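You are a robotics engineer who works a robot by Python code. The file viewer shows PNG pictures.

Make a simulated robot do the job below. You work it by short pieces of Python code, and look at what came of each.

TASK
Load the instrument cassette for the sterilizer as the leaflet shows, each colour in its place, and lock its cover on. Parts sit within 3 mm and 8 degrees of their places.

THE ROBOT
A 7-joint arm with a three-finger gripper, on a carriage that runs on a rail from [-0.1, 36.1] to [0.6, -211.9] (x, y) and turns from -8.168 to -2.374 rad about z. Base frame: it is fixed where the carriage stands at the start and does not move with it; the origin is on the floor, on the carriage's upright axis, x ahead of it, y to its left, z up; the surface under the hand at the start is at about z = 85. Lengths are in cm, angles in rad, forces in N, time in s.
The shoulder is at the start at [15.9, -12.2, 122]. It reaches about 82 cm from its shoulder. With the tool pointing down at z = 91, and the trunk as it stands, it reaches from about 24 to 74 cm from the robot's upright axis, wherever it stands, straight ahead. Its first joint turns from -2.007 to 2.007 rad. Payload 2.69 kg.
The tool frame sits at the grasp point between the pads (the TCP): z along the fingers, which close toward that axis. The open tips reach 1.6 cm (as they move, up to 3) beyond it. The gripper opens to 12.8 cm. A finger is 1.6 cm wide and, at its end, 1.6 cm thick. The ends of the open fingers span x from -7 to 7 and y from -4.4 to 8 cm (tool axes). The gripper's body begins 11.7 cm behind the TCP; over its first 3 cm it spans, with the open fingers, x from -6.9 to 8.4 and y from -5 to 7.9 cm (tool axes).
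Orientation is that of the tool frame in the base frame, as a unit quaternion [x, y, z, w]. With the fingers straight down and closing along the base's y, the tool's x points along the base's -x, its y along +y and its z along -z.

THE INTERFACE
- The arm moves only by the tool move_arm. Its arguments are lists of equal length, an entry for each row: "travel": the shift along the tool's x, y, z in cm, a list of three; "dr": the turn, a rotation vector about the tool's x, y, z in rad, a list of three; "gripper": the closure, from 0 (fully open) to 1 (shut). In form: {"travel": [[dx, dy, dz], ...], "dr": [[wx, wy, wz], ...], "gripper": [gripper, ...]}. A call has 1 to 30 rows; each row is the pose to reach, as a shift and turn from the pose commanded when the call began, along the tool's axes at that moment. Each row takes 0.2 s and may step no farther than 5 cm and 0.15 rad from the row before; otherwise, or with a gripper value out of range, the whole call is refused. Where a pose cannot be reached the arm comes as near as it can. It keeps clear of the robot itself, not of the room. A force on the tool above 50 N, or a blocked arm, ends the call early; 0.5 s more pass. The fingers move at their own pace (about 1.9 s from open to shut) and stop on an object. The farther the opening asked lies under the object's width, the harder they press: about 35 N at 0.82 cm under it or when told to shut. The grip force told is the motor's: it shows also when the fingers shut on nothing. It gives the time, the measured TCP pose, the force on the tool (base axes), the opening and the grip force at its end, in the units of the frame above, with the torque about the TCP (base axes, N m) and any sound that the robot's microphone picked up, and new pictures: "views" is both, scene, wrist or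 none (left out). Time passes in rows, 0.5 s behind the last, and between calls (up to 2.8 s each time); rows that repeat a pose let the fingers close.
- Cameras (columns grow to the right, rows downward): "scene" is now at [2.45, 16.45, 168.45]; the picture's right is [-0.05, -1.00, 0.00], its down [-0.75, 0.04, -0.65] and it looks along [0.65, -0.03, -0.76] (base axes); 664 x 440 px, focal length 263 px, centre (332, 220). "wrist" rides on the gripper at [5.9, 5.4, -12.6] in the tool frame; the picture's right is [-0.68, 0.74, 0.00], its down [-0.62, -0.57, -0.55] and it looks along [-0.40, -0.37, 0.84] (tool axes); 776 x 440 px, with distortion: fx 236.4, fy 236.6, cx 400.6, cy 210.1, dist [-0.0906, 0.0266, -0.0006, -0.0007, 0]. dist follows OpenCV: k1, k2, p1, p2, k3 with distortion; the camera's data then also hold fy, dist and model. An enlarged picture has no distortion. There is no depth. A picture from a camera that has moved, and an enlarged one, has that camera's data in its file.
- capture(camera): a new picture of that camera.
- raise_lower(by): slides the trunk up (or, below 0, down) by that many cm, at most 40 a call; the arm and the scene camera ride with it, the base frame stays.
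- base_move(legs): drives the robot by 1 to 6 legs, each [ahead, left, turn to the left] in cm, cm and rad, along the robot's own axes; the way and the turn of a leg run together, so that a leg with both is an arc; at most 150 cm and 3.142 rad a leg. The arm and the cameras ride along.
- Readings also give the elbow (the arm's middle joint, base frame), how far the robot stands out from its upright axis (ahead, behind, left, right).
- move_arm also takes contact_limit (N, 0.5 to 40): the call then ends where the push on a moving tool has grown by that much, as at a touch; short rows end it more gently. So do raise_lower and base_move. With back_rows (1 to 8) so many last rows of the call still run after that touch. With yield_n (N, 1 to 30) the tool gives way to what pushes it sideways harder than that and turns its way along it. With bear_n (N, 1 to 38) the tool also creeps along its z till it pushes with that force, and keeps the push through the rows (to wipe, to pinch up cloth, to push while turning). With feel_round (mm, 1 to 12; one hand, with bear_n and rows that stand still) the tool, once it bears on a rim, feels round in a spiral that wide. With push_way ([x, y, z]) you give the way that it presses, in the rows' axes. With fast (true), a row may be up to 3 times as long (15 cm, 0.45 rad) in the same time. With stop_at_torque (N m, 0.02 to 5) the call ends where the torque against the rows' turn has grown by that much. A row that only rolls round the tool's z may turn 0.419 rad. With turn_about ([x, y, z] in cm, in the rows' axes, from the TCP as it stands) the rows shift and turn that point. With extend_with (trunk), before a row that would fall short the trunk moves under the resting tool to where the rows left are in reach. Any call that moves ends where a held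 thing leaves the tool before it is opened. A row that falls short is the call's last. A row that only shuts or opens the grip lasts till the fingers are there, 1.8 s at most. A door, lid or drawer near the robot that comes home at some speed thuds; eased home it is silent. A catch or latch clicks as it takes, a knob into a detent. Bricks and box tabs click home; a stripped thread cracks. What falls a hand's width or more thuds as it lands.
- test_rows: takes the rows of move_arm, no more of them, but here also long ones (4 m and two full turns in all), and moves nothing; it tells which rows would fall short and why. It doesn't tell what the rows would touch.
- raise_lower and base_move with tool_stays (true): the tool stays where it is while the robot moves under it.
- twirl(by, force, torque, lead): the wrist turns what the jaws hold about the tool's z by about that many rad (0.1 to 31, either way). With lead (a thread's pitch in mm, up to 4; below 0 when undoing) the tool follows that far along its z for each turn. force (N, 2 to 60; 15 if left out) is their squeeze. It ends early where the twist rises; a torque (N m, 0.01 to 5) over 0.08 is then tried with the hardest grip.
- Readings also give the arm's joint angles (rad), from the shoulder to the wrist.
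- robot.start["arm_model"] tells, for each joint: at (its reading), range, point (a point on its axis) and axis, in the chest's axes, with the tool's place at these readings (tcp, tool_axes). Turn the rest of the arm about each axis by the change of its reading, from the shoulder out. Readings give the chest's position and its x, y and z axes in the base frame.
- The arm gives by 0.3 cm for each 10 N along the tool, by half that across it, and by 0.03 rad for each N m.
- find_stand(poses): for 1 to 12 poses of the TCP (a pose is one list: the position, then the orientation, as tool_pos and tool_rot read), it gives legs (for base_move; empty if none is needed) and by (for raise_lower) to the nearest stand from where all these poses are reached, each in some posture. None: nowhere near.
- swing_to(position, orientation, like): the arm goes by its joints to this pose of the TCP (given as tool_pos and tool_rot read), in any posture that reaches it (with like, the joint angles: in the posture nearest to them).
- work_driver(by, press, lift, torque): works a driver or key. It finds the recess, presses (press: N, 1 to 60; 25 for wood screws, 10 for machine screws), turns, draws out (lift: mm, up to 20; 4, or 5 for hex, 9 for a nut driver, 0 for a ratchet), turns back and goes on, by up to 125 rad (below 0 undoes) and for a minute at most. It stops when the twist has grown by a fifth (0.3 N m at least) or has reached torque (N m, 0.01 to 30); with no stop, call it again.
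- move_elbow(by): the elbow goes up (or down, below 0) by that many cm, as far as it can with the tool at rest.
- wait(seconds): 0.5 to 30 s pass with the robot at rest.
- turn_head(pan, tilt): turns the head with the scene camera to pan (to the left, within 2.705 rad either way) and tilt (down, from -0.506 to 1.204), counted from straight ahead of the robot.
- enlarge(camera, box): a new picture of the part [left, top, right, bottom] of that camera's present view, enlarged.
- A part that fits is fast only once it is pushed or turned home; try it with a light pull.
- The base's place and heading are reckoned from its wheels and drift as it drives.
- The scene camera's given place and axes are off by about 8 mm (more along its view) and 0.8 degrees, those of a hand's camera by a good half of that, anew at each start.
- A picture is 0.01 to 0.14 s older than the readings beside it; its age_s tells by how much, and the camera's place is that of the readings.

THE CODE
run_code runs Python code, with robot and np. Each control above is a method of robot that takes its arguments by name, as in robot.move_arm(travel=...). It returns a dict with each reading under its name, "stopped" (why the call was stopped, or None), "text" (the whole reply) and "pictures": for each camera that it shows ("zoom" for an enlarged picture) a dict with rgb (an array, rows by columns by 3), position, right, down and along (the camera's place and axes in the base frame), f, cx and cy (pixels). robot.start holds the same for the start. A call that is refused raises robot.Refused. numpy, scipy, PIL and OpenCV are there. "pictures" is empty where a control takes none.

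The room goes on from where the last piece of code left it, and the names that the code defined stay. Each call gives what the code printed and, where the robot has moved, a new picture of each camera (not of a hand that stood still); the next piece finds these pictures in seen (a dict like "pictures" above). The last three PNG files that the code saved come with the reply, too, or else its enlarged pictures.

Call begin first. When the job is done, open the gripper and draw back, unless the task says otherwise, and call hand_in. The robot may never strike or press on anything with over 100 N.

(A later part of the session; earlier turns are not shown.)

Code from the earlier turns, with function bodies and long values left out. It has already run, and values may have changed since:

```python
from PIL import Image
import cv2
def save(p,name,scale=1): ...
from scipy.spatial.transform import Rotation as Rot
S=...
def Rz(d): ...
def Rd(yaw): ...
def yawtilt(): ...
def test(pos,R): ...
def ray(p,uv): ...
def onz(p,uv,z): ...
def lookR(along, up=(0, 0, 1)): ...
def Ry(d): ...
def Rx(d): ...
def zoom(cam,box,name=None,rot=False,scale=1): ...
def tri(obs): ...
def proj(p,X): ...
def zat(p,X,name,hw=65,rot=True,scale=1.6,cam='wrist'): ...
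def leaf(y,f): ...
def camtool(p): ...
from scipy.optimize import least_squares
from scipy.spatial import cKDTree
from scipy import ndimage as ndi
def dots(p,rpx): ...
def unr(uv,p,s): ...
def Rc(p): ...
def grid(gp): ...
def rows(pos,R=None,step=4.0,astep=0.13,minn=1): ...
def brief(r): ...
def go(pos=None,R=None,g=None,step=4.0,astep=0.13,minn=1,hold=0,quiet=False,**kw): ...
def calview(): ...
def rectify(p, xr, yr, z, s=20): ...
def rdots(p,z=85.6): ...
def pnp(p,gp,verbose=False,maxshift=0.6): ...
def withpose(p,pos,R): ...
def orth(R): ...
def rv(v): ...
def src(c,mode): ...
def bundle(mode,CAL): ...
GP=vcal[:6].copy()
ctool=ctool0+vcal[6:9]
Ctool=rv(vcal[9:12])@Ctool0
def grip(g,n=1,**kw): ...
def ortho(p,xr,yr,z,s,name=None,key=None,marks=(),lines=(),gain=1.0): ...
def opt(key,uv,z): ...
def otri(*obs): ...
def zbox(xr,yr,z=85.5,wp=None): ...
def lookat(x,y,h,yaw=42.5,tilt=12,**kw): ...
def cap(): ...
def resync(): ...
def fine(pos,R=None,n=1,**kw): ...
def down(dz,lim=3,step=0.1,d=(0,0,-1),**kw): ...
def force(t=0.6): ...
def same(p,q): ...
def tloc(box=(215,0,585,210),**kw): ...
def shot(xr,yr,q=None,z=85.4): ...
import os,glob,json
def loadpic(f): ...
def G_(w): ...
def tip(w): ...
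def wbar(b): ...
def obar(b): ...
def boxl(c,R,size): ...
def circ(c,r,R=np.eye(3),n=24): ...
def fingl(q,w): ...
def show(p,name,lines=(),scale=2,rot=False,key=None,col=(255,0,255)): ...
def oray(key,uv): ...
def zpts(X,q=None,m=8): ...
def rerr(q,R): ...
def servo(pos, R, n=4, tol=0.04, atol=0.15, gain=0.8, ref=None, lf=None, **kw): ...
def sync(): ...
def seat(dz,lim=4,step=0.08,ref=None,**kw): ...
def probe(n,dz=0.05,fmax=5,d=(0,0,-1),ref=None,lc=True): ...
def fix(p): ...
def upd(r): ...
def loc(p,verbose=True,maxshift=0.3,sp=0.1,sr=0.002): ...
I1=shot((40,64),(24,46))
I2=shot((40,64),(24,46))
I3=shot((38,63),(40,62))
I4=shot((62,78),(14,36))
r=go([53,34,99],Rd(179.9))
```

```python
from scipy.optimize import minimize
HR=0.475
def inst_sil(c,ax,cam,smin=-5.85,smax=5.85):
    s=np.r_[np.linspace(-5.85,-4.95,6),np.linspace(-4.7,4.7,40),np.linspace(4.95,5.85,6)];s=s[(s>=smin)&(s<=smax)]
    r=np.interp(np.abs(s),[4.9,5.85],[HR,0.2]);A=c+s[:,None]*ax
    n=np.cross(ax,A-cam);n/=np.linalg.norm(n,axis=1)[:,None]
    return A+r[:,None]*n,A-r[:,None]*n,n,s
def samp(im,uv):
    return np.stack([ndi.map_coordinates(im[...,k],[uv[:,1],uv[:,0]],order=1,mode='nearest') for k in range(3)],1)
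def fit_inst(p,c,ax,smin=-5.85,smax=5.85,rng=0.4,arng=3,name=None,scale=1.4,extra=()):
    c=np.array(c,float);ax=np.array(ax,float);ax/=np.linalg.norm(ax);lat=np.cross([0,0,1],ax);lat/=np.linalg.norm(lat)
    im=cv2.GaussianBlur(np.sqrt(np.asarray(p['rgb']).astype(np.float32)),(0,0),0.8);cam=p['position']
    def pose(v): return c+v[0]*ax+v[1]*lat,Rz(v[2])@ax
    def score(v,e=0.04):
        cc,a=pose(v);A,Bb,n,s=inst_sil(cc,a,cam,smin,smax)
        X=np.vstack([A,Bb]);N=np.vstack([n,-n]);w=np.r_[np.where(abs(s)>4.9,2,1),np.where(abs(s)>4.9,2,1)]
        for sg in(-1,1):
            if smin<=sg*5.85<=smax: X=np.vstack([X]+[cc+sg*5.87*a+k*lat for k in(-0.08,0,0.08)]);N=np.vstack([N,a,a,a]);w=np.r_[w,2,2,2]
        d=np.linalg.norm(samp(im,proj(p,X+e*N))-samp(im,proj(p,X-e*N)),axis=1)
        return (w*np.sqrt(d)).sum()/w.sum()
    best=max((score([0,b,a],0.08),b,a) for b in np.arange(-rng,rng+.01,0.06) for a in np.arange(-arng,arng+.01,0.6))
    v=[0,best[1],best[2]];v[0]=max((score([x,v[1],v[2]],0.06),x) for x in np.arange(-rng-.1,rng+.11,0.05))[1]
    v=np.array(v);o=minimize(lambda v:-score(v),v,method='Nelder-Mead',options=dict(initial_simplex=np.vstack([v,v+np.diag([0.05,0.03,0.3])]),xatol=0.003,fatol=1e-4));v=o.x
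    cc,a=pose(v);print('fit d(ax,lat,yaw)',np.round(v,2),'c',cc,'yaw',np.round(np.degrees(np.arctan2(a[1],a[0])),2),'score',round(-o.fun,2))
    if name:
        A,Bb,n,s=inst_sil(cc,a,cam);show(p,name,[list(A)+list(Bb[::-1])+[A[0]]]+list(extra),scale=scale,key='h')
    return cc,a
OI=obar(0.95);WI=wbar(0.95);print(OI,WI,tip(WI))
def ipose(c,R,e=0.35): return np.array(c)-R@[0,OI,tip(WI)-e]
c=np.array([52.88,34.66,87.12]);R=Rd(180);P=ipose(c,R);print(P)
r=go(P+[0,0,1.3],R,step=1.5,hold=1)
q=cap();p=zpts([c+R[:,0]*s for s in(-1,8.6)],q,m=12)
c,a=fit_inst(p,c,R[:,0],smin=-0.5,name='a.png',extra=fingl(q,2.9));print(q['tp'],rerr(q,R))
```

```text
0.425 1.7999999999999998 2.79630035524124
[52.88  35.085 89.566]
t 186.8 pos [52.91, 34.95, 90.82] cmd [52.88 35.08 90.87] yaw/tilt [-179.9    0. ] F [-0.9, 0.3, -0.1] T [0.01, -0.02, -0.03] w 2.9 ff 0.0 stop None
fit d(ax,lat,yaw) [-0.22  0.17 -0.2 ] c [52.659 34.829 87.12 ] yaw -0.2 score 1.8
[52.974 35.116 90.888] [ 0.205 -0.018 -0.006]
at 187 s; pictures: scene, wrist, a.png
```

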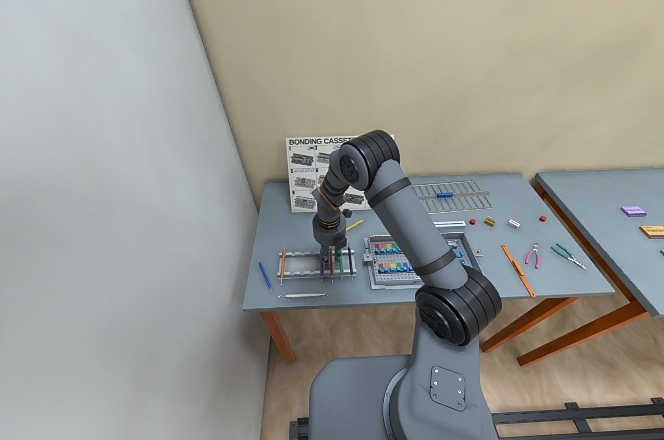

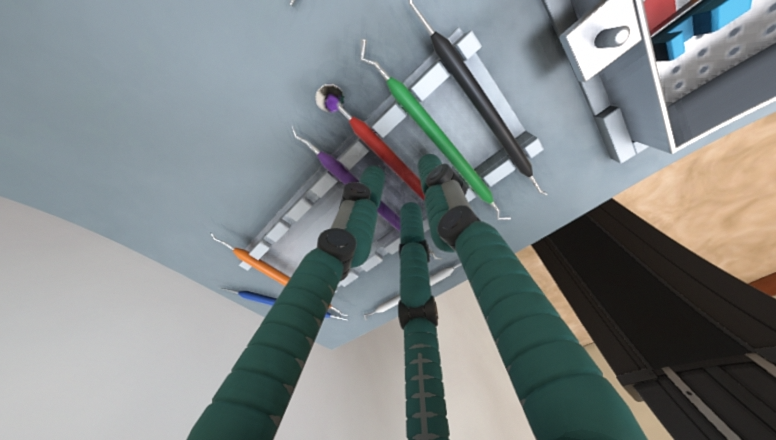

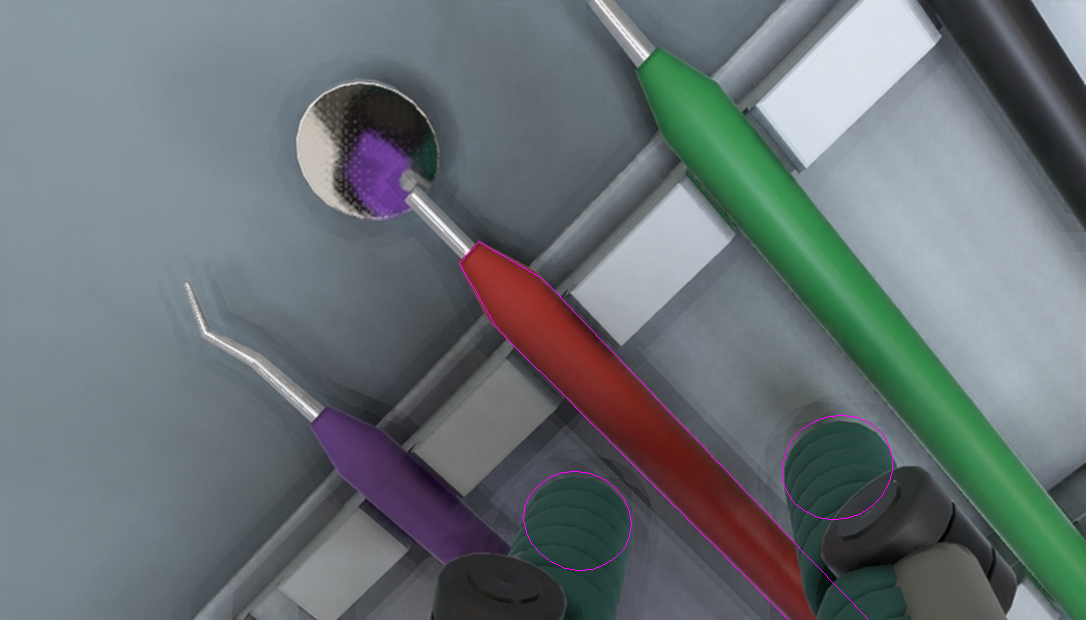

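```python
def relgo(q,P,R=None,**kw):
    # move so that the camera-derived pose q goes to P,R
    dR=np.eye(3) if R is None else R@q['tR'].T
    return go(S['cp']+(np.array(P)-q['tp']),dR@S['cR'],**kw)
P=ipose(c,R)
r=relgo(q,P+[0,0,1.0],quiet=True,hold=1)
q=cap();p=zpts([c+R[:,0]*s for s in(-1,8.6)],q,m=12);c,a=fit_inst(p,c,R[:,0],smin=-0.5,rng=0.2,arng=1.2);P=ipose(c,R);print(P-q['tp'])
r=relgo(q,P,step=0.3,contact_limit=4)
q=cap();p=zpts([c+R[:,0]*s for s in(-1,8.6)],q,m=12);c,a=fit_inst(p,c,R[:,0],smin=0,rng=0.2,arng=1.2);print('in tool',q['tR'].T@(c-q['tp']))
r=grip(G_(WI-0.35),3);brief(r);q0=cap()
r=go(S['cp']+[0,0,2],step=0.4,contact_limit=6)
q=cap();hi=q0['tR'].T@(c-q0['tp']);print(hi)
cc=q['tp']+q['tR']@hi;p=zpts([cc+R[:,0]*s for s in(-1,8.6)],q,m=12)
cc,a=fit_inst(p,cc,q['tR'][:,0],smin=0.5,rng=0.2,arng=1.2,name='a.png');print('in tool',q['tR'].T@(cc-q['tp']),q['tR'].T@a)
```

```text
fit d(ax,lat,yaw) [ 0.08 -0.02 -0.21] c [52.742 34.81  87.12 ] yaw -0.21 score 1.81
[ 0.034  0.01  -0.993]
t 188.7 pos [52.45, 35.15, 89.61] cmd [52.6  35.23 89.55] yaw/tilt [-180.     0.1] F [0.0, 0.0, 0.2] T [-0.01, 0.03, 0.02] w 2.9 ff 0.0 stop None
fit d(ax,lat,yaw) [ 0.04 -0.02 -0.65] c [52.78  34.786 87.12 ] yaw -0.65 score 1.83
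in tool [0.026 0.438 2.465]
t 189.7 pos [52.45, 35.14, 89.61] cmd [52.6  35.23 89.55] yaw/tilt [-180.     0.1] F [-0.4, -0.8, 0.2] T [0.0, 0.0, 0.02] w 1.73 ff 9.4 stop None
   > mean force: [0.17, 0.11, 0.37]
t 191.1 pos [52.62, 35.18, 91.64] cmd [52.6  35.23 91.55] yaw/tilt [-180.     0.1] F [-0.6, -1.2, -1.0] T [-0.01, -0.01, 0.01] w 1.73 ff 8.6 stop None
[0.032 0.423 2.455]
fit d(ax,lat,yaw) [ 0.01  0.05 -0.19] c [52.821 34.892 89.157] yaw -0.18 score 2.07
in tool [0.044 0.375 2.455] [ 1.     0.003 -0.   ]
at 191 s; pictures: scene, wrist, a.png
```

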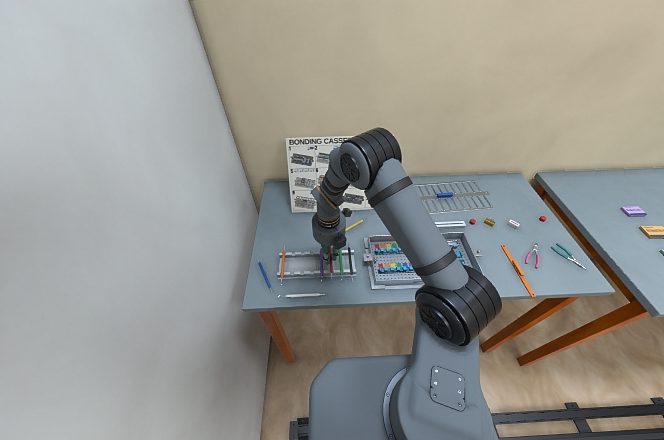

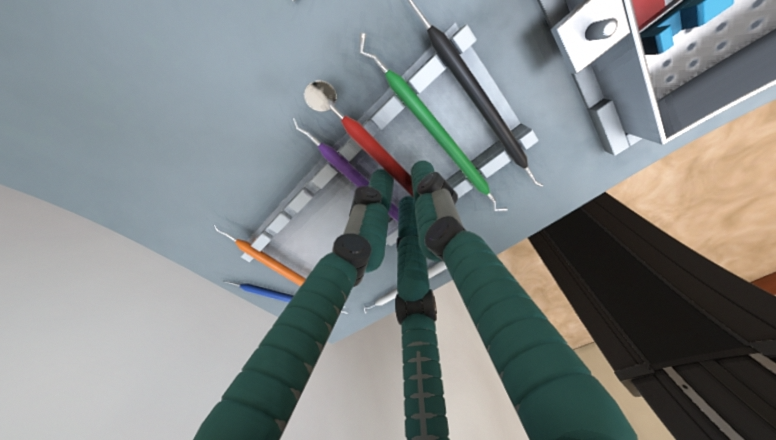

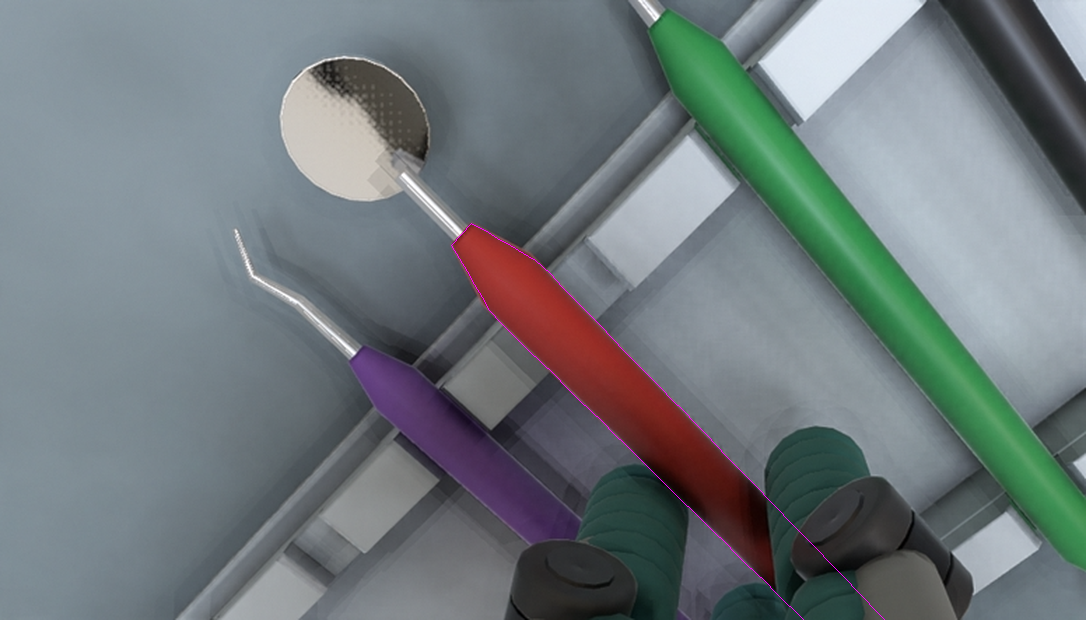

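```python
SL={n:9.32+(3.5-k)*2.2 for k,n in enumerate('red orange yellow green blue purple black white'.split())}
hi=np.array([0.04,0.39,2.42]);cs=np.array([52.83,SL['red'],86.68]);P=cs-R@hi;print(P)
r=go(S['cp']+[0,0,4.5],quiet=True)
r=go(P+[0,0,7],R,step=3,quiet=True)
r=go(P+[0,0,2.3],R,step=1.5,hold=1)
BOX=(250,0,700,230)
q=servo(P+[0,0,2.2],R,ref=hi,n=3,tol=0.06,box=BOX)
r=go(S['cp']-[0,0,1.0],step=0.2,contact_limit=3,quiet=True)
q=servo(P+[0,0,1.15],R,ref=hi,n=5,tol=0.035,box=BOX)
cc=q['tp']+q['tR']@hi;p=zpts([cc+R[:,0]*s for s in(-1,8.6)],q,m=12)
cc,a=fit_inst(p,cc,q['tR'][:,0],smin=0.5,rng=0.2,arng=1.2,name='a.png',extra=boxl([56.83,SL['red'],86.65],np.eye(3),(1.2,1.0,0.9)))
```

```text
[52.79 17.41 89.1 ]
t 193.9 pos [52.5, 19.08, 96.12] cmd [52.79 17.41 96.1 ] yaw/tilt [-179.9    0.1] F [-0.3, -0.6, -0.5] T [-0.01, -0.03, -0.01] w 1.73 ff 8.0 stop None
   > out of reach, approached as far as the arm can: row 6 (row 6: joint 7 at its end (1 is at the shoulder); short by 1.8 cm and 0.0 rad)
!!! off the aim
t 195.0 pos [52.74, 19.03, 92.08] cmd [52.79 17.41 91.4 ] yaw/tilt [179.9   0.2] F [-0.8, -1.4, 17.1] T [0.18, 0.14, 0.06] w 1.73 ff 8.8 stop None
!!! off the aim
  servo 0 err [-0.03   1.745  0.706] rot [0.2  0.01 0.03] nd 77
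t 196.0 pos [52.74, 17.79, 90.87] cmd [52.81 16.02 90.83] yaw/tilt [-180.    0.] F [-0.6, 0.8, -0.6] T [0.02, -0.07, 0.0] w 1.73 ff 8.9 stop None
!!! off the aim
t 197.6 pos [52.72, 17.62, 90.06] cmd [52.81 16.02 89.83] yaw/tilt [179.9   0.4] F [-0.7, -0.4, -1.2] T [-0.04, 0.01, -0.02] w 1.73 ff 8.5 stop stopped in row 5: the force on the tool changed by as much as was asked; the commanded pose now lies on the row's line, as far along as the tool got
   > stopped in row 5: the force on the tool changed by as much as was asked; the commanded pose now lies on the row's line, as far along as the tool got
  servo 0 err [-0.035  0.327 -0.174] rot [-0.3  -0.21  0.08] nd 67
  servo 1 err [-0.057  0.08  -0.077] rot [-0.28 -0.18  0.07] nd 73
  servo 2 err [-0.156  0.124  0.115] rot [ 0.05  0.01 -0.3 ] nd 68
  servo 3 err [-0.132  0.105  0.107] rot [ 0.09  0.02 -0.29] nd 74
  servo 4 err [-0.043  0.109 -0.014] rot [ 0.05  0.04 -0.27] nd 74
  servo 5 err [ 0.081 -0.006 -0.002] rot [0.1  0.04 0.27] nd 78
fit d(ax,lat,yaw) [ 0.01  0.01 -0.32] c [52.919 17.02  87.828] yaw -0.05 score 2.12
at 201 s; pictures: scene, wrist, a.png
```

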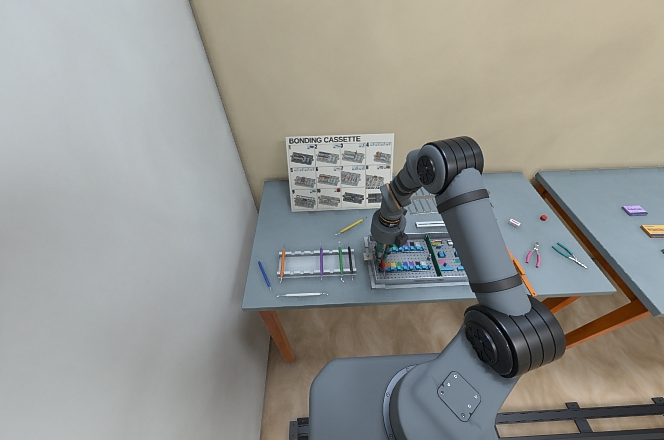

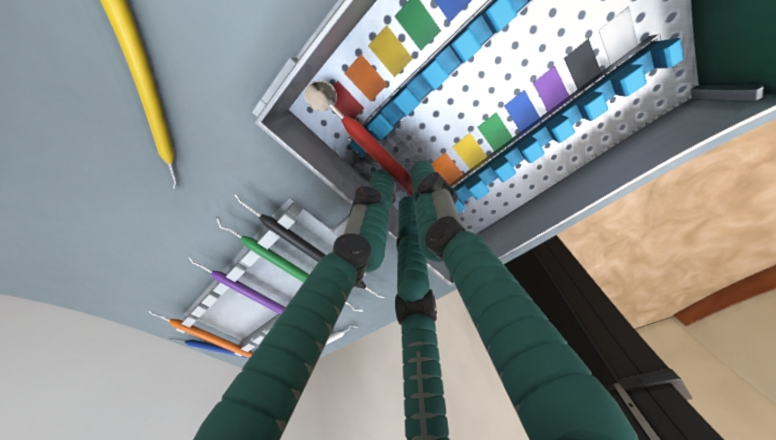

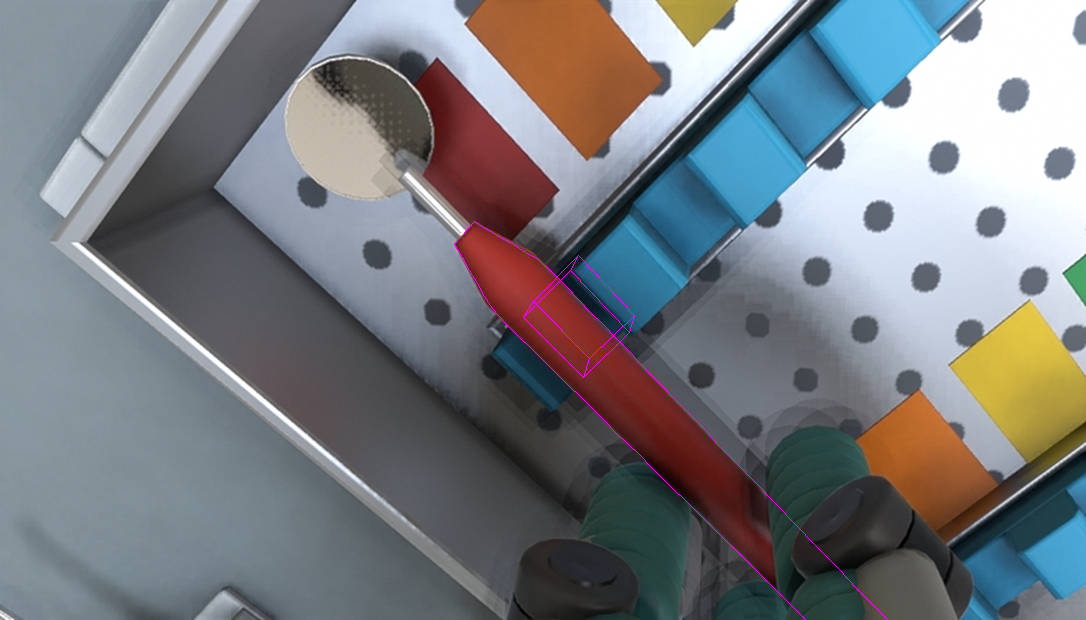

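```python
class Halt(Exception): pass
def go(pos=None,R=None,g=None,step=4.0,astep=0.13,minn=1,hold=0,quiet=False,touch=False,**kw):
    if pos is None: pos=S['cp']
    if R is None: R=S['cR']
    pos=np.array(pos,float)
    if g is not None: S['g']=g
    t,w=rows(pos,R,step,astep,minn)
    t=t+[t[-1]]*hold; w=w+[w[-1]]*hold
    more=len(t)>30
    if more: t=t[:24];w=w[:24]
    r=upd(robot.move_arm(travel=t,dr=w,gripper=[float(S['g'])]*len(t),**kw))
    S['cp']=S['cp']+S['cR']@np.array(t[-1]); S['cR']=S['cR']@Rot.from_rotvec(w[-1]).as_matrix()
    short='out of reach' in r['text']
    bad=np.linalg.norm(S['cp']-S['pos'])>1.0 or Rot.from_matrix(S['cR'].T@S['R']).magnitude()>0.05
    if r['stopped'] or bad or short:
        brief(r); sync(); r['bad']=True
        if not (touch and r['stopped'] and not short): raise Halt('move did not end as asked')
        return r
    if more: return go(pos,R,None,step,astep,1,hold,quiet,touch,**kw)
    if not quiet or 'heard' in r['text']: brief(r)
    return r
def brief(r):
    print('t',r['time_s'],'pos',np.round(S['pos'],2),'cmd',np.round(S['cp'],2),'yaw/tilt',np.round(yawtilt(),1),'F',r.get('mean force',r['force']),'T',r['ft_torque'],'w',r['gripper_width'],'ff',r['finger_force'],'j7',r['joint angles'][6])
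    for l in r['text'].split('\n'):
        k=l.split(':')[0]
        if k not in ('mean force','time_s','tool_pos','tool_rot','force','ft_torque','gripper_width','finger_force','joint angles','elbow','trunk travel left (down, up)','robot x, y, heading','stands out','chest position','chest axes','head pan, tilt',"joints allow a turn about the tool's z of"): print('   >',l[:150])
def seat(dz,lim=4,step=0.08,ref=None,d=(0,0,-1),**kw):
    r=go(S['cp']+dz*np.array(d,float),step=step,contact_limit=lim,quiet=True,touch=True)
    q=tloc(verbose=False,**kw);F=force()
    if ref is not None: print('ref at',q['tp']+q['tR']@np.array(ref),'F',F,'T',S['last']['ft_torque'],'nd',q.get('nd'))
    return q
print(S['last']['joint angles'])
r=go(S['cp']-[0.06,0,0],quiet=True)
q=seat(1.35,3,ref=hi,box=BOX)
cc=q['tp']+q['tR']@hi;p=zpts([cc+R[:,0]*s for s in(-1,8.6)],q,m=12)
cc,a=fit_inst(p,cc,q['tR'][:,0],smin=0.5,rng=0.2,arng=1.2,name='a.png')
```

```text
[0.925, -1.175, 0.942, 1.749, -0.131, 0.522, -3.026]
t 204.7 pos [52.95 17.36 89.25] cmd [53.21 17.12 88.74] yaw/tilt [-179.8    0.5] F [0.3, -0.4, 0.6] T [-0.04, -0.05, 0.0] w 1.73 ff 8.7 j7 -2.995
   > stopped in row 15: the force on the tool changed by as much as was asked; the commanded pose now lies on the row's line, as far along as the tool got
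ref at [52.903 17.032 86.885] F [-0.05  0.16  0.17] T [0.02, 0.01, 0.0] nd 74
fit d(ax,lat,yaw) [ 0.01  0.01 -0.28] c [52.918 17.038 86.886] yaw -0.05 score 1.98
at 205 s; pictures: scene, wrist, a.png
```

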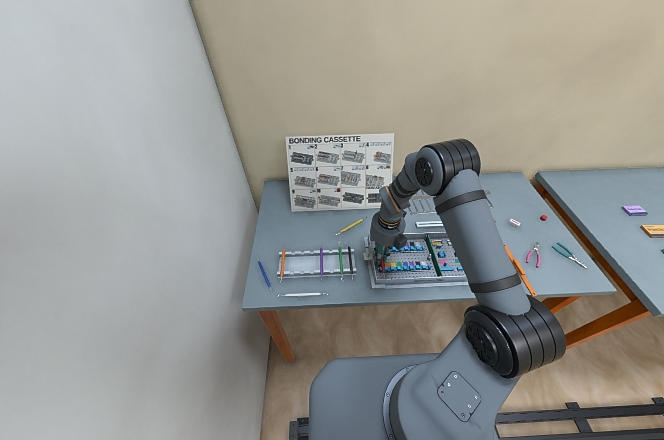

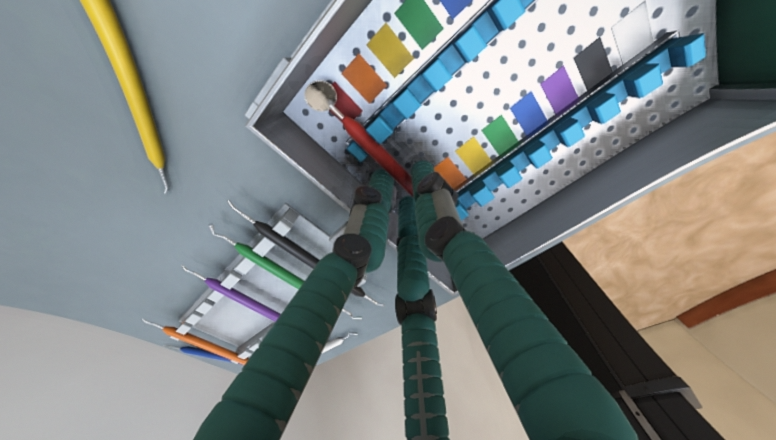

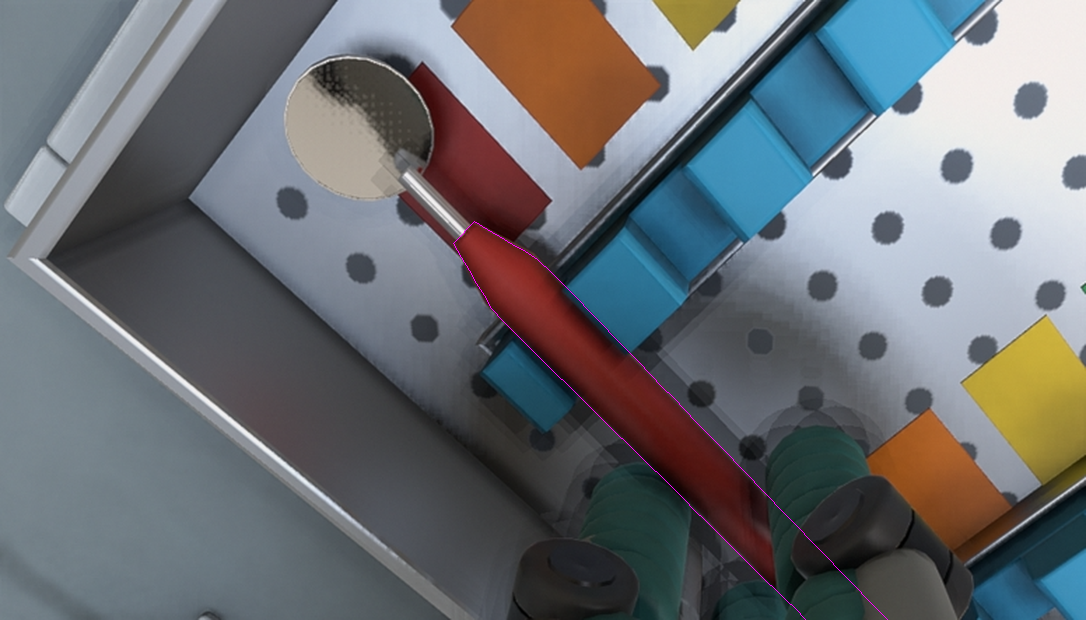

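```python
def probe(n,dz=0.05,fmax=5,d=(0,0,-1),ref=None,lc=True,**kw):
    d=np.array(d,float)
    for i in range(n):
        r=go(S['cp']+d*dz,quiet=True,hold=3);q=tloc(verbose=False,**kw) if lc else cap();F=np.array(r['mean force'])
        X=q['tp'] if ref is None else q['tp']+q['tR']@np.array(ref)
        print('cmd',np.round(S['cp'],2),'at',np.round(X,2),'F',F,'T',r['ft_torque'])
        if -F@d>fmax: break
    return q
q=probe(8,0.06,6,ref=hi,box=BOX)
cc=q['tp']+q['tR']@hi;p=zpts([cc+R[:,0]*s for s in(-1,8.6)],q,m=12)
cc,a=fit_inst(p,cc,q['tR'][:,0],smin=0.5,rng=0.2,arng=1.2,name='a.png')
```

```text
cmd [53.05 17.35 89.17] at [52.9  17.04 86.87] F [-0.28 -0.29  2.78] T [-0.04, -0.02, 0.0]
cmd [53.05 17.35 89.11] at [52.86 17.01 86.87] F [0.8  0.46 2.74] T [-0.01, 0.01, -0.02]
cmd [53.05 17.35 89.05] at [52.86 17.01 86.87] F [-0.18 -0.24  5.08] T [-0.01, -0.01, -0.02]
cmd [53.05 17.35 88.99] at [52.86 17.01 86.87] F [-0.15 -0.38  4.8 ] T [-0.04, -0.03, -0.01]
cmd [53.05 17.35 88.93] at [52.86 17.01 86.86] F [-0.07 -0.19  7.54] T [-0.03, 0.02, 0.02]
fit d(ax,lat,yaw) [ 0.    0.02 -0.44] c [52.86  17.035 86.862] yaw -0.21 score 1.96
at 210 s; pictures: scene, wrist, a.png
```

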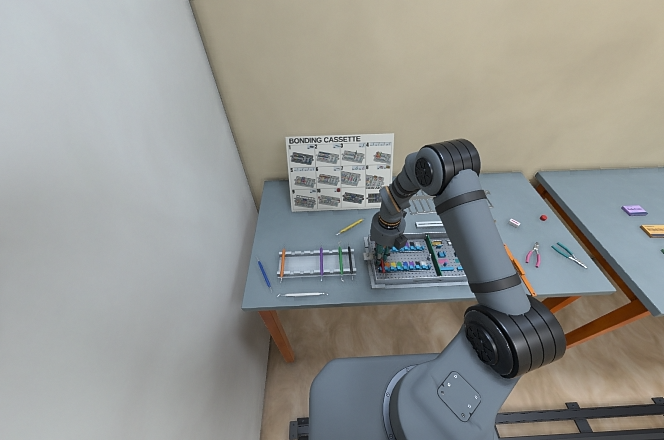

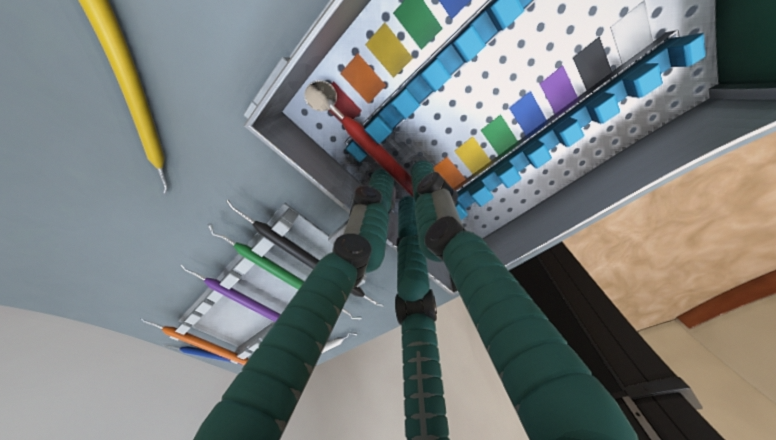

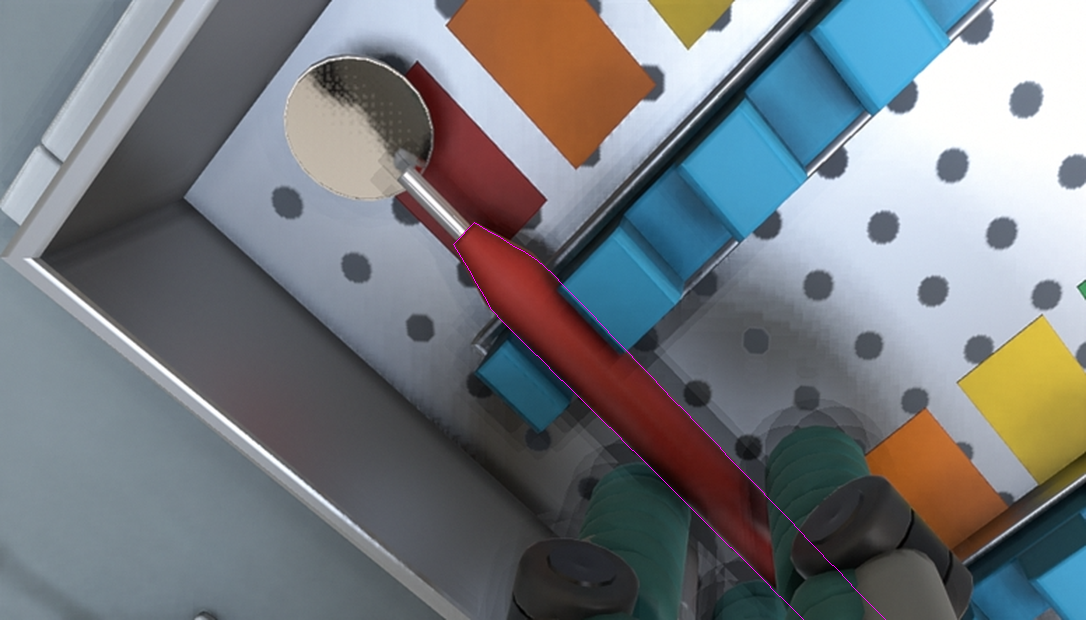

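```python
r=go(S['cp']+[0,0,0.22],quiet=True)
r=grip(G_(2.25),2);r=go(S['cp']+[0,0,4],step=0.6,contact_limit=5)
r=go([53,19,97],Rd(170),g=0,quiet=True)
r=go([57,19,96],Rd(42.5),hold=2)
q=tloc();p=shot((54,62),(12,20),q);ortho(p,(54,63),(11,20),86.4,90,'a.png','a')
r=go([56,13,95],Rd(110),hold=2)
q=tloc();p=shot((54,62),(12,20),q);ortho(p,(54,63),(11,20),86.4,90,'b.png','b')
Image.fromarray(np.hstack([np.array(Image.open('a.png')),np.array(Image.open('b.png'))])).save('a.png');os.remove('b.png')
```

```text
t 212.5 pos [52.58 17.51 91.37] cmd [53.05 17.35 93.15] yaw/tilt [-179.9    0.4] F [-0.4, -0.2, -0.4] T [0.01, 0.0, 0.0] w 2.22 ff 0.0 j7 -3.011
   > out of reach, approached as far as the arm can: row 5 (row 5: joint 7 at its end (1 is at the shoulder); short by 0.6 cm and 0.0 rad)
Traceback (most recent call last):
  File "code54", line 2, in <module>
    r=grip(G_(2.25),2);r=go(S['cp']+[0,0,4],step=0.6,contact_limit=5)
                         ~~^^^^^^^^^^^^^^^^^^^^^^^^^^^^^^^^^^^^^^^^^^
  File "code52", line 17, in go
    if not (touch and r['stopped'] and not short): raise Halt('move did not end as asked')
                                                   ^^^^^^^^^^^^^^^^^^^^^^^^^^^^^^^^^^^^^^^
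Halt: move did not end as asked
at 213 s; pictures: scene, wrist
```

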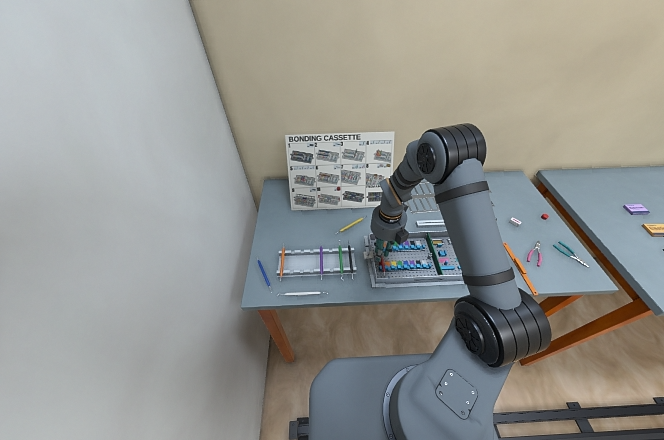

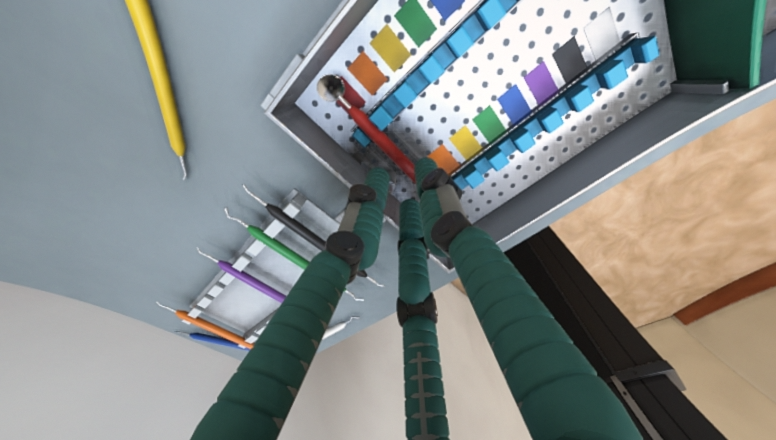

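```python
r=go([52.7,17.0,93.5],Rd(172),step=0.6,contact_limit=5)
r=go([53,17,97],Rd(150),quiet=True)
r=go([57,19,96],Rd(42.5),hold=2,g=0.1)
print(r['text'])
def pair(a,b,name='a.png'): Image.fromarray(np.hstack([np.array(a),np.array(b)])).save(name)
q=tloc();p=shot((54,62),(12,20),q);a=ortho(p,(54,63),(11,20),86.4,85,None,'a')
r=go([56,13,95],Rd(110),hold=2)
q=tloc();p=shot((54,62),(12,20),q);b=ortho(p,(54,63),(11,20),86.4,85,None,'b')
pair(a,b)
```

```text
t 213.8 pos [52.32 16.84 93.38] cmd [52.7 17.  93.5] yaw/tilt [172.1   0.4] F [0.3, 0.3, -0.3] T [-0.01, -0.03, -0.01] w 2.22 ff 0.1 j7 -2.904
t 218.4 pos [56.85 18.72 95.9 ] cmd [57. 19. 96.] yaw/tilt [42.3  0.4] F [-0.01, 0.0, -0.2] T [-0.01, -0.01, 0.01] w 11.47 ff 0.0 j7 -0.723
time_s: 218.4
tool_pos: [56.85, 18.72, 95.9]
tool_rot: [-0.361, 0.933, -0.001, -0.003]
force: [0.1, 0.1, 0.2]
mean force: [-0.01, 0.0, -0.2]
ft_torque: [-0.01, -0.01, 0.01]
gripper_width: 11.47
finger_force: 0.0
joint angles: [0.59, -0.78, 0.768, 1.77, -0.19, 0.707, -0.723]
elbow: [41.02, 15.95, 140.89]
joints allow a turn about the tool's z of: [3.84, -2.269]
trunk travel left (down, up): [-84.5, 14.5]
robot x, y, heading: [0.19, 19.82, 0.001]
stands out: [65.0, 21.8, 37.0, 253.0]
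chest position: [-0.12, 20.09, 122.84]
chest axes: [[1.0, 0.0036, 0.0001], [-0.0036, 1.0, 0.0001], [-0.0001, -0.0001, 1.0]]
head pan, tilt: [-0.051, 0.857]
loc n 98 89 med 0.012 tp [56.806 18.846 95.907] dpos [ 0.145 -0.013 -0.03 ] drot [-0.03  0.1   0.12]
t 221.0 pos [55.87 12.81 94.95] cmd [56. 13. 95.] yaw/tilt [110.2   0.3] F [-0.1, -0.25, -0.22] T [0.01, 0.02, 0.03] w 11.47 ff 0.0 j7 -1.99
loc n 82 70 med 0.01 tp [55.858 12.907 94.87 ] dpos [-0.058  0.037 -0.086] drot [-0.   -0.02  0.21]
at 221 s; pictures: scene, wrist, a.png
```

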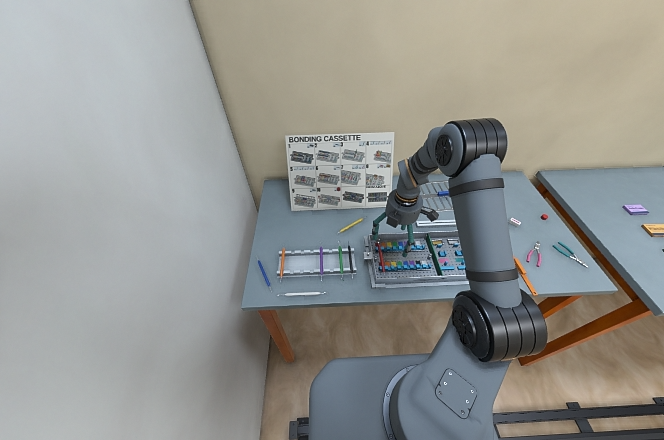

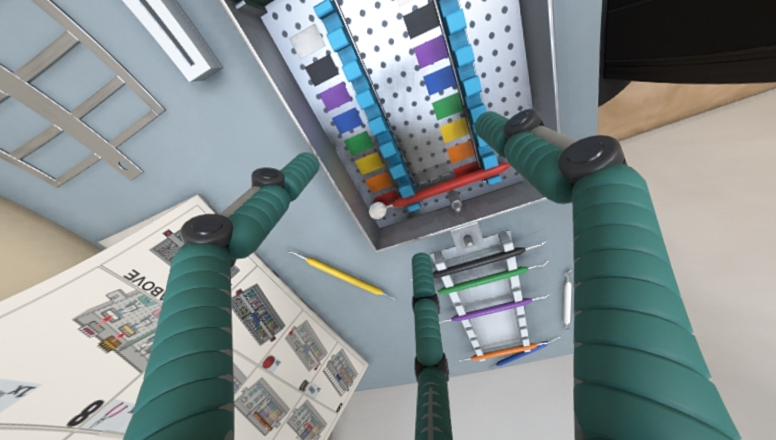

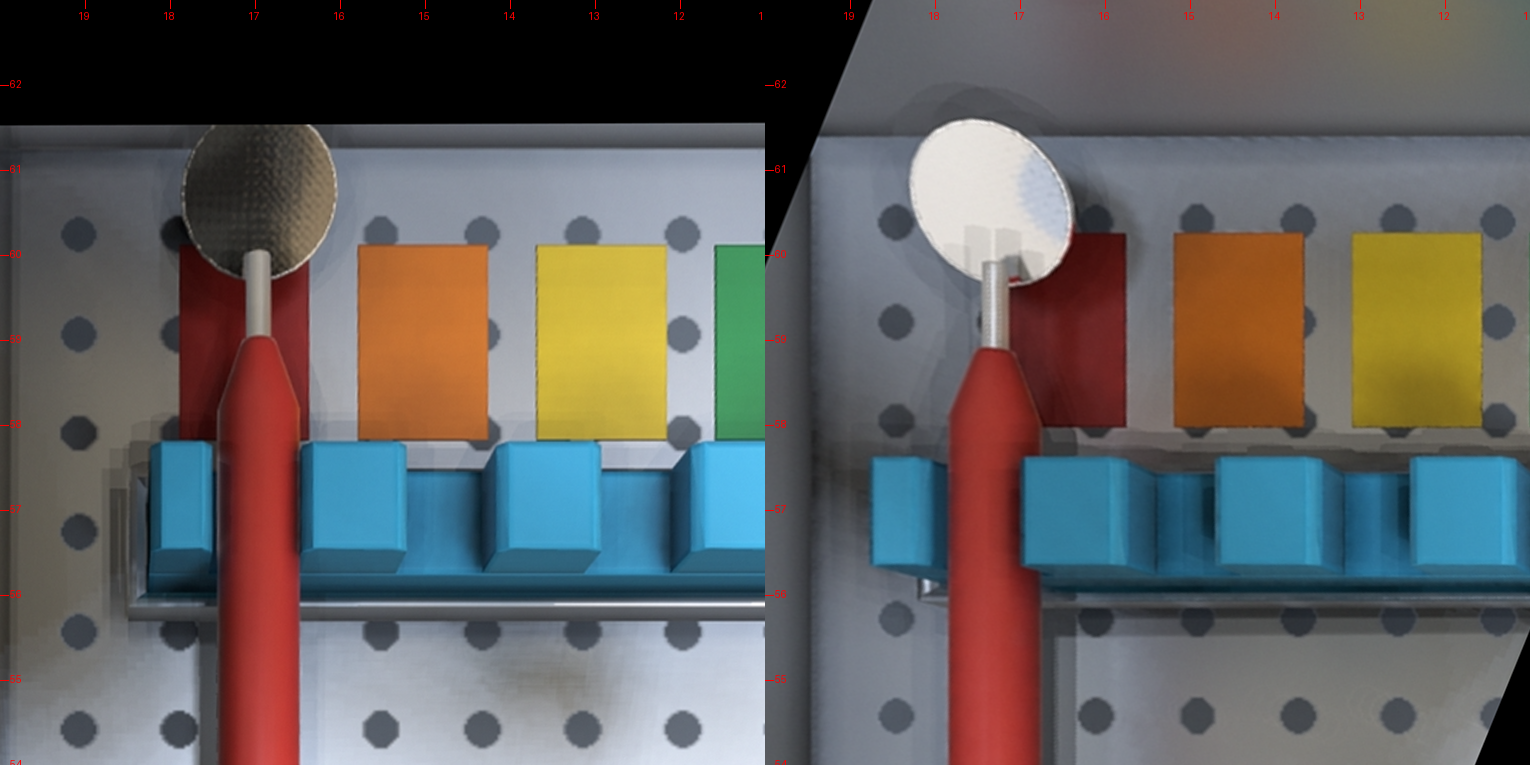

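```python
WI=1.75;OI=0.41
def rack_pick(c,R,e=0.35,wo=2.7,lift=2.0,fz=0.35):
    c=np.array(c,float);ax=R[:,0].copy();P=ipose(c,R,e)
    r=go(P-R[:,2]*1.6,R,step=1.5,hold=1,g=G_(wo),quiet=True)
    for back,rg,ar in((1.1,0.45,3),(0,0.2,1.2)):
        q=cap();p=zpts([c+ax*s for s in(-1,8.6)],q,m=12);c,a=fit_inst(p,c,ax,smin=-0.3,rng=rg,arng=ar)
        if back: 
            yw=np.degrees(np.arctan2(np.cross(ax,a)[2],ax@a))
            if abs(yw)>0.8: R=Rz(yw)@R;ax=R[:,0].copy()
        P=ipose(c,R,e)
        if back: r=relgo(q,P-R[:,2]*back,R,quiet=True,hold=1)
        else: r=relgo(q,P,step=0.25,contact_limit=4,quiet=True)
    q=cap();p=zpts([c+ax*s for s in(-1,8.6)],q,m=12);c,a=fit_inst(p,c,ax,smin=0,rng=0.2,arng=1.2);h=q['tR'].T@(c-q['tp']);print('before closing, in tool',h)
    if abs(h[1]-OI)>0.07 or abs(h[2]-(tip(WI)-e))>0.07:
        r=go(S['cp']+q['tR']@[0,h[1]-OI,h[2]-(tip(WI)-e)]*0.8,quiet=True,contact_limit=4)
        q=cap();p=zpts([c+ax*s for s in(-1,8.6)],q,m=12);c,a=fit_inst(p,c,ax,smin=0,rng=0.2,arng=1.2);h=q['tR'].T@(c-q['tp']);print('before closing, in tool',h)
    p0=p
    r=grip(G_(WI-fz),3);brief(r)
    r=go(S['cp']+[0,0,lift],step=0.4,contact_limit=6,quiet=True)
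    q=cap();h[1]=OI;cc=q['tp']+q['tR']@h;p=zpts([cc+q['tR'][:,0]*s for s in(-1,8.6)],q,m=12)
    cc,a=fit_inst(p,cc,q['tR'][:,0],smin=0.5,rng=0.2,arng=1.2);h=q['tR'].T@(cc-q['tp']);print('held, in tool',h,q['tR'].T@a,'w',S['last']['gripper_width'])
    A,Bb,n,s=inst_sil(cc,a,p['position'])
    pair(show(p0,None,scale=1),show(p,None,[list(A)+list(Bb[::-1])+[A[0]]],scale=1))
    return h
RT=Rx(25)@Rd(0)
r=go([53,25,99],Rd(40),g=G_(2.7),quiet=True)
c=np.array([52.85,51.7,87.12])
r=go(ipose(c,RT)-RT[:,2]*8,RT,step=3)
hi=rack_pick(c,RT)
```

```text
t 225.6 pos [52.56 46.71 96.1 ] cmd [52.85 46.92 96.41] yaw/tilt [-0.3 24.8] F [-0.8, -0.3, -0.1] T [-0.01, -0.02, -0.01] w 2.73 ff 0.0 j7 -0.295
fit d(ax,lat,yaw) [-0.01 -0.05 -0.14] c [52.862 51.747 87.12 ] yaw 179.86 score 1.81
fit d(ax,lat,yaw) [ 0.01 -0.03 -0.24] c [52.849 51.779 87.12 ] yaw 179.76 score 1.82
fit d(ax,lat,yaw) [-0.06  0.04 -0.43] c [52.91  51.739 87.12 ] yaw 179.57 score 1.81
before closing, in tool [-0.025  0.345  2.517]
fit d(ax,lat,yaw) [ 0.16 -0.09 -0.3 ] c [52.75  51.827 87.12 ] yaw 179.7 score 1.83
before closing, in tool [-0.036  0.356  2.45 ]
t 230.4 pos [52.7  50.21 89.01] cmd [52.98 50.5  89.36] yaw/tilt [ 0.1 24.8] F [-0.01, 0.09, -0.14] T [0.02, 0.0, 0.02] w 1.71 ff 9.3 j7 -0.367
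fit d(ax,lat,yaw) [ 0.02  0.05 -0.13] c [52.837 51.841 89.08 ] yaw 179.84 score 2.05
held, in tool [-0.02   0.364  2.428] [1.    0.002 0.001] w 1.71
at 232 s; pictures: scene, wrist, a.png
```

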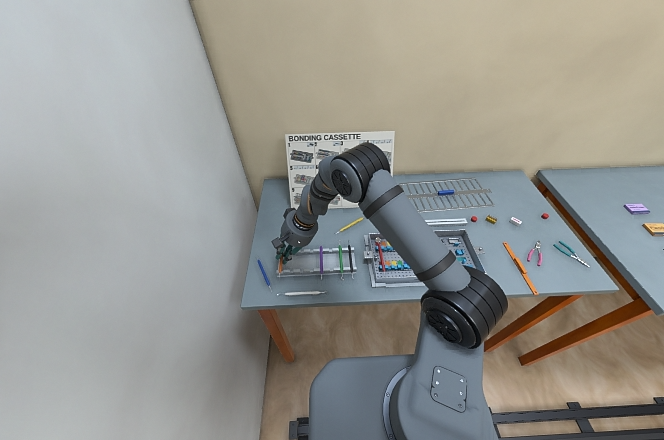

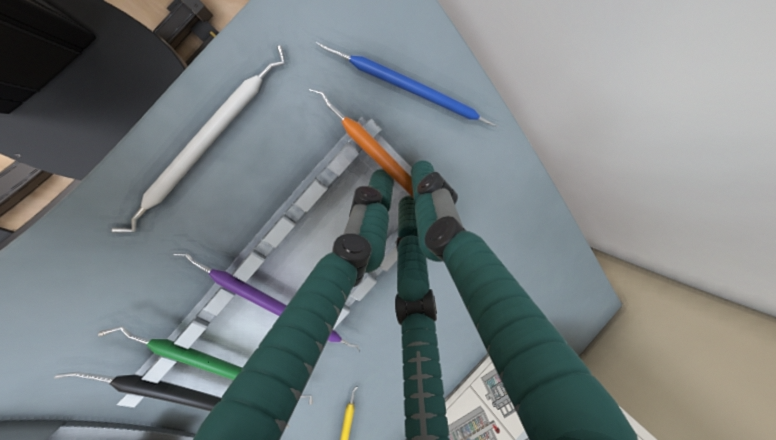

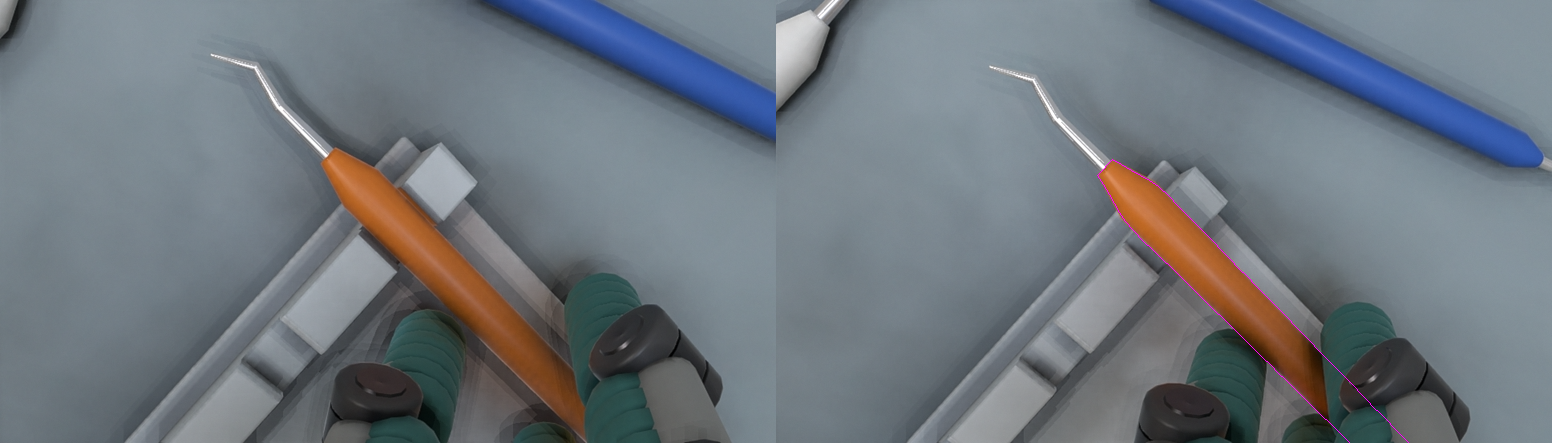

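```python
def place_inst(name,hi,R,box=(215,0,700,230),hover=1.0,extra=0.3):
    cs=np.array([52.83,SL[name],86.88]);P=cs-R@hi
    z=max(S['cp'][2],P[2]+7)
    r=go([S['cp'][0],S['cp'][1],z],quiet=True,step=2)
    r=go([P[0],P[1],z],R,step=3,quiet=True)
    r=go(P+[0,0,3.2],R,step=1.5,hold=1,quiet=True)
    q=servo(P+[0,0,3.2],R,ref=hi,n=1,tol=0.1,atol=0.4,box=box)
    r=go(S['cp']-[0,0,3.2-hover],step=0.3,contact_limit=3,quiet=True)
    q=servo(P+[0,0,hover],R,ref=hi,n=6,tol=0.045,atol=0.3,box=box)
    q=seat(hover+extra,3,ref=hi,box=box)
    cc=q['tp']+q['tR']@hi;p=zpts([cc+R[:,0]*s for s in(-1,8.6)],q,m=12)
    cc,a=fit_inst(p,cc,q['tR'][:,0],smin=0.5,rng=0.15,arng=1.2,name='a.png')
    return q
q=place_inst('orange',hi,RT)
```

```text
servo 0 err [-0.253 -0.179 -0.167] rot [-0.14 -0.11 -0.03] nd 50
  servo 1 err [-0.022 -0.017 -0.065] rot [-0.11 -0.09 -0.  ] nd 53
  servo 0 err [ 0.012 -0.004  0.046] rot [-0.1  -0.08 -0.05] nd 45
t 243.3 pos [52.7  13.38 88.89] cmd [53.02 13.6  88.76] yaw/tilt [-0. 25.] F [0.7, -0.3, 0.7] T [0.02, 0.01, 0.01] w 1.71 ff 9.7 j7 -1.011
   > stopped in row 16: the force on the tool changed by as much as was asked; the commanded pose now lies on the row's line, as far along as the tool got
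ref at [52.792 14.833 86.893] F [ 0.14 -0.43  0.64] T [0.03, -0.02, 0.01] nd 41
fit d(ax,lat,yaw) [-0.   -0.07  0.59] c [52.792 14.903 86.893] yaw -179.42 score 2.23
at 244 s; pictures: scene, wrist, a.png
```

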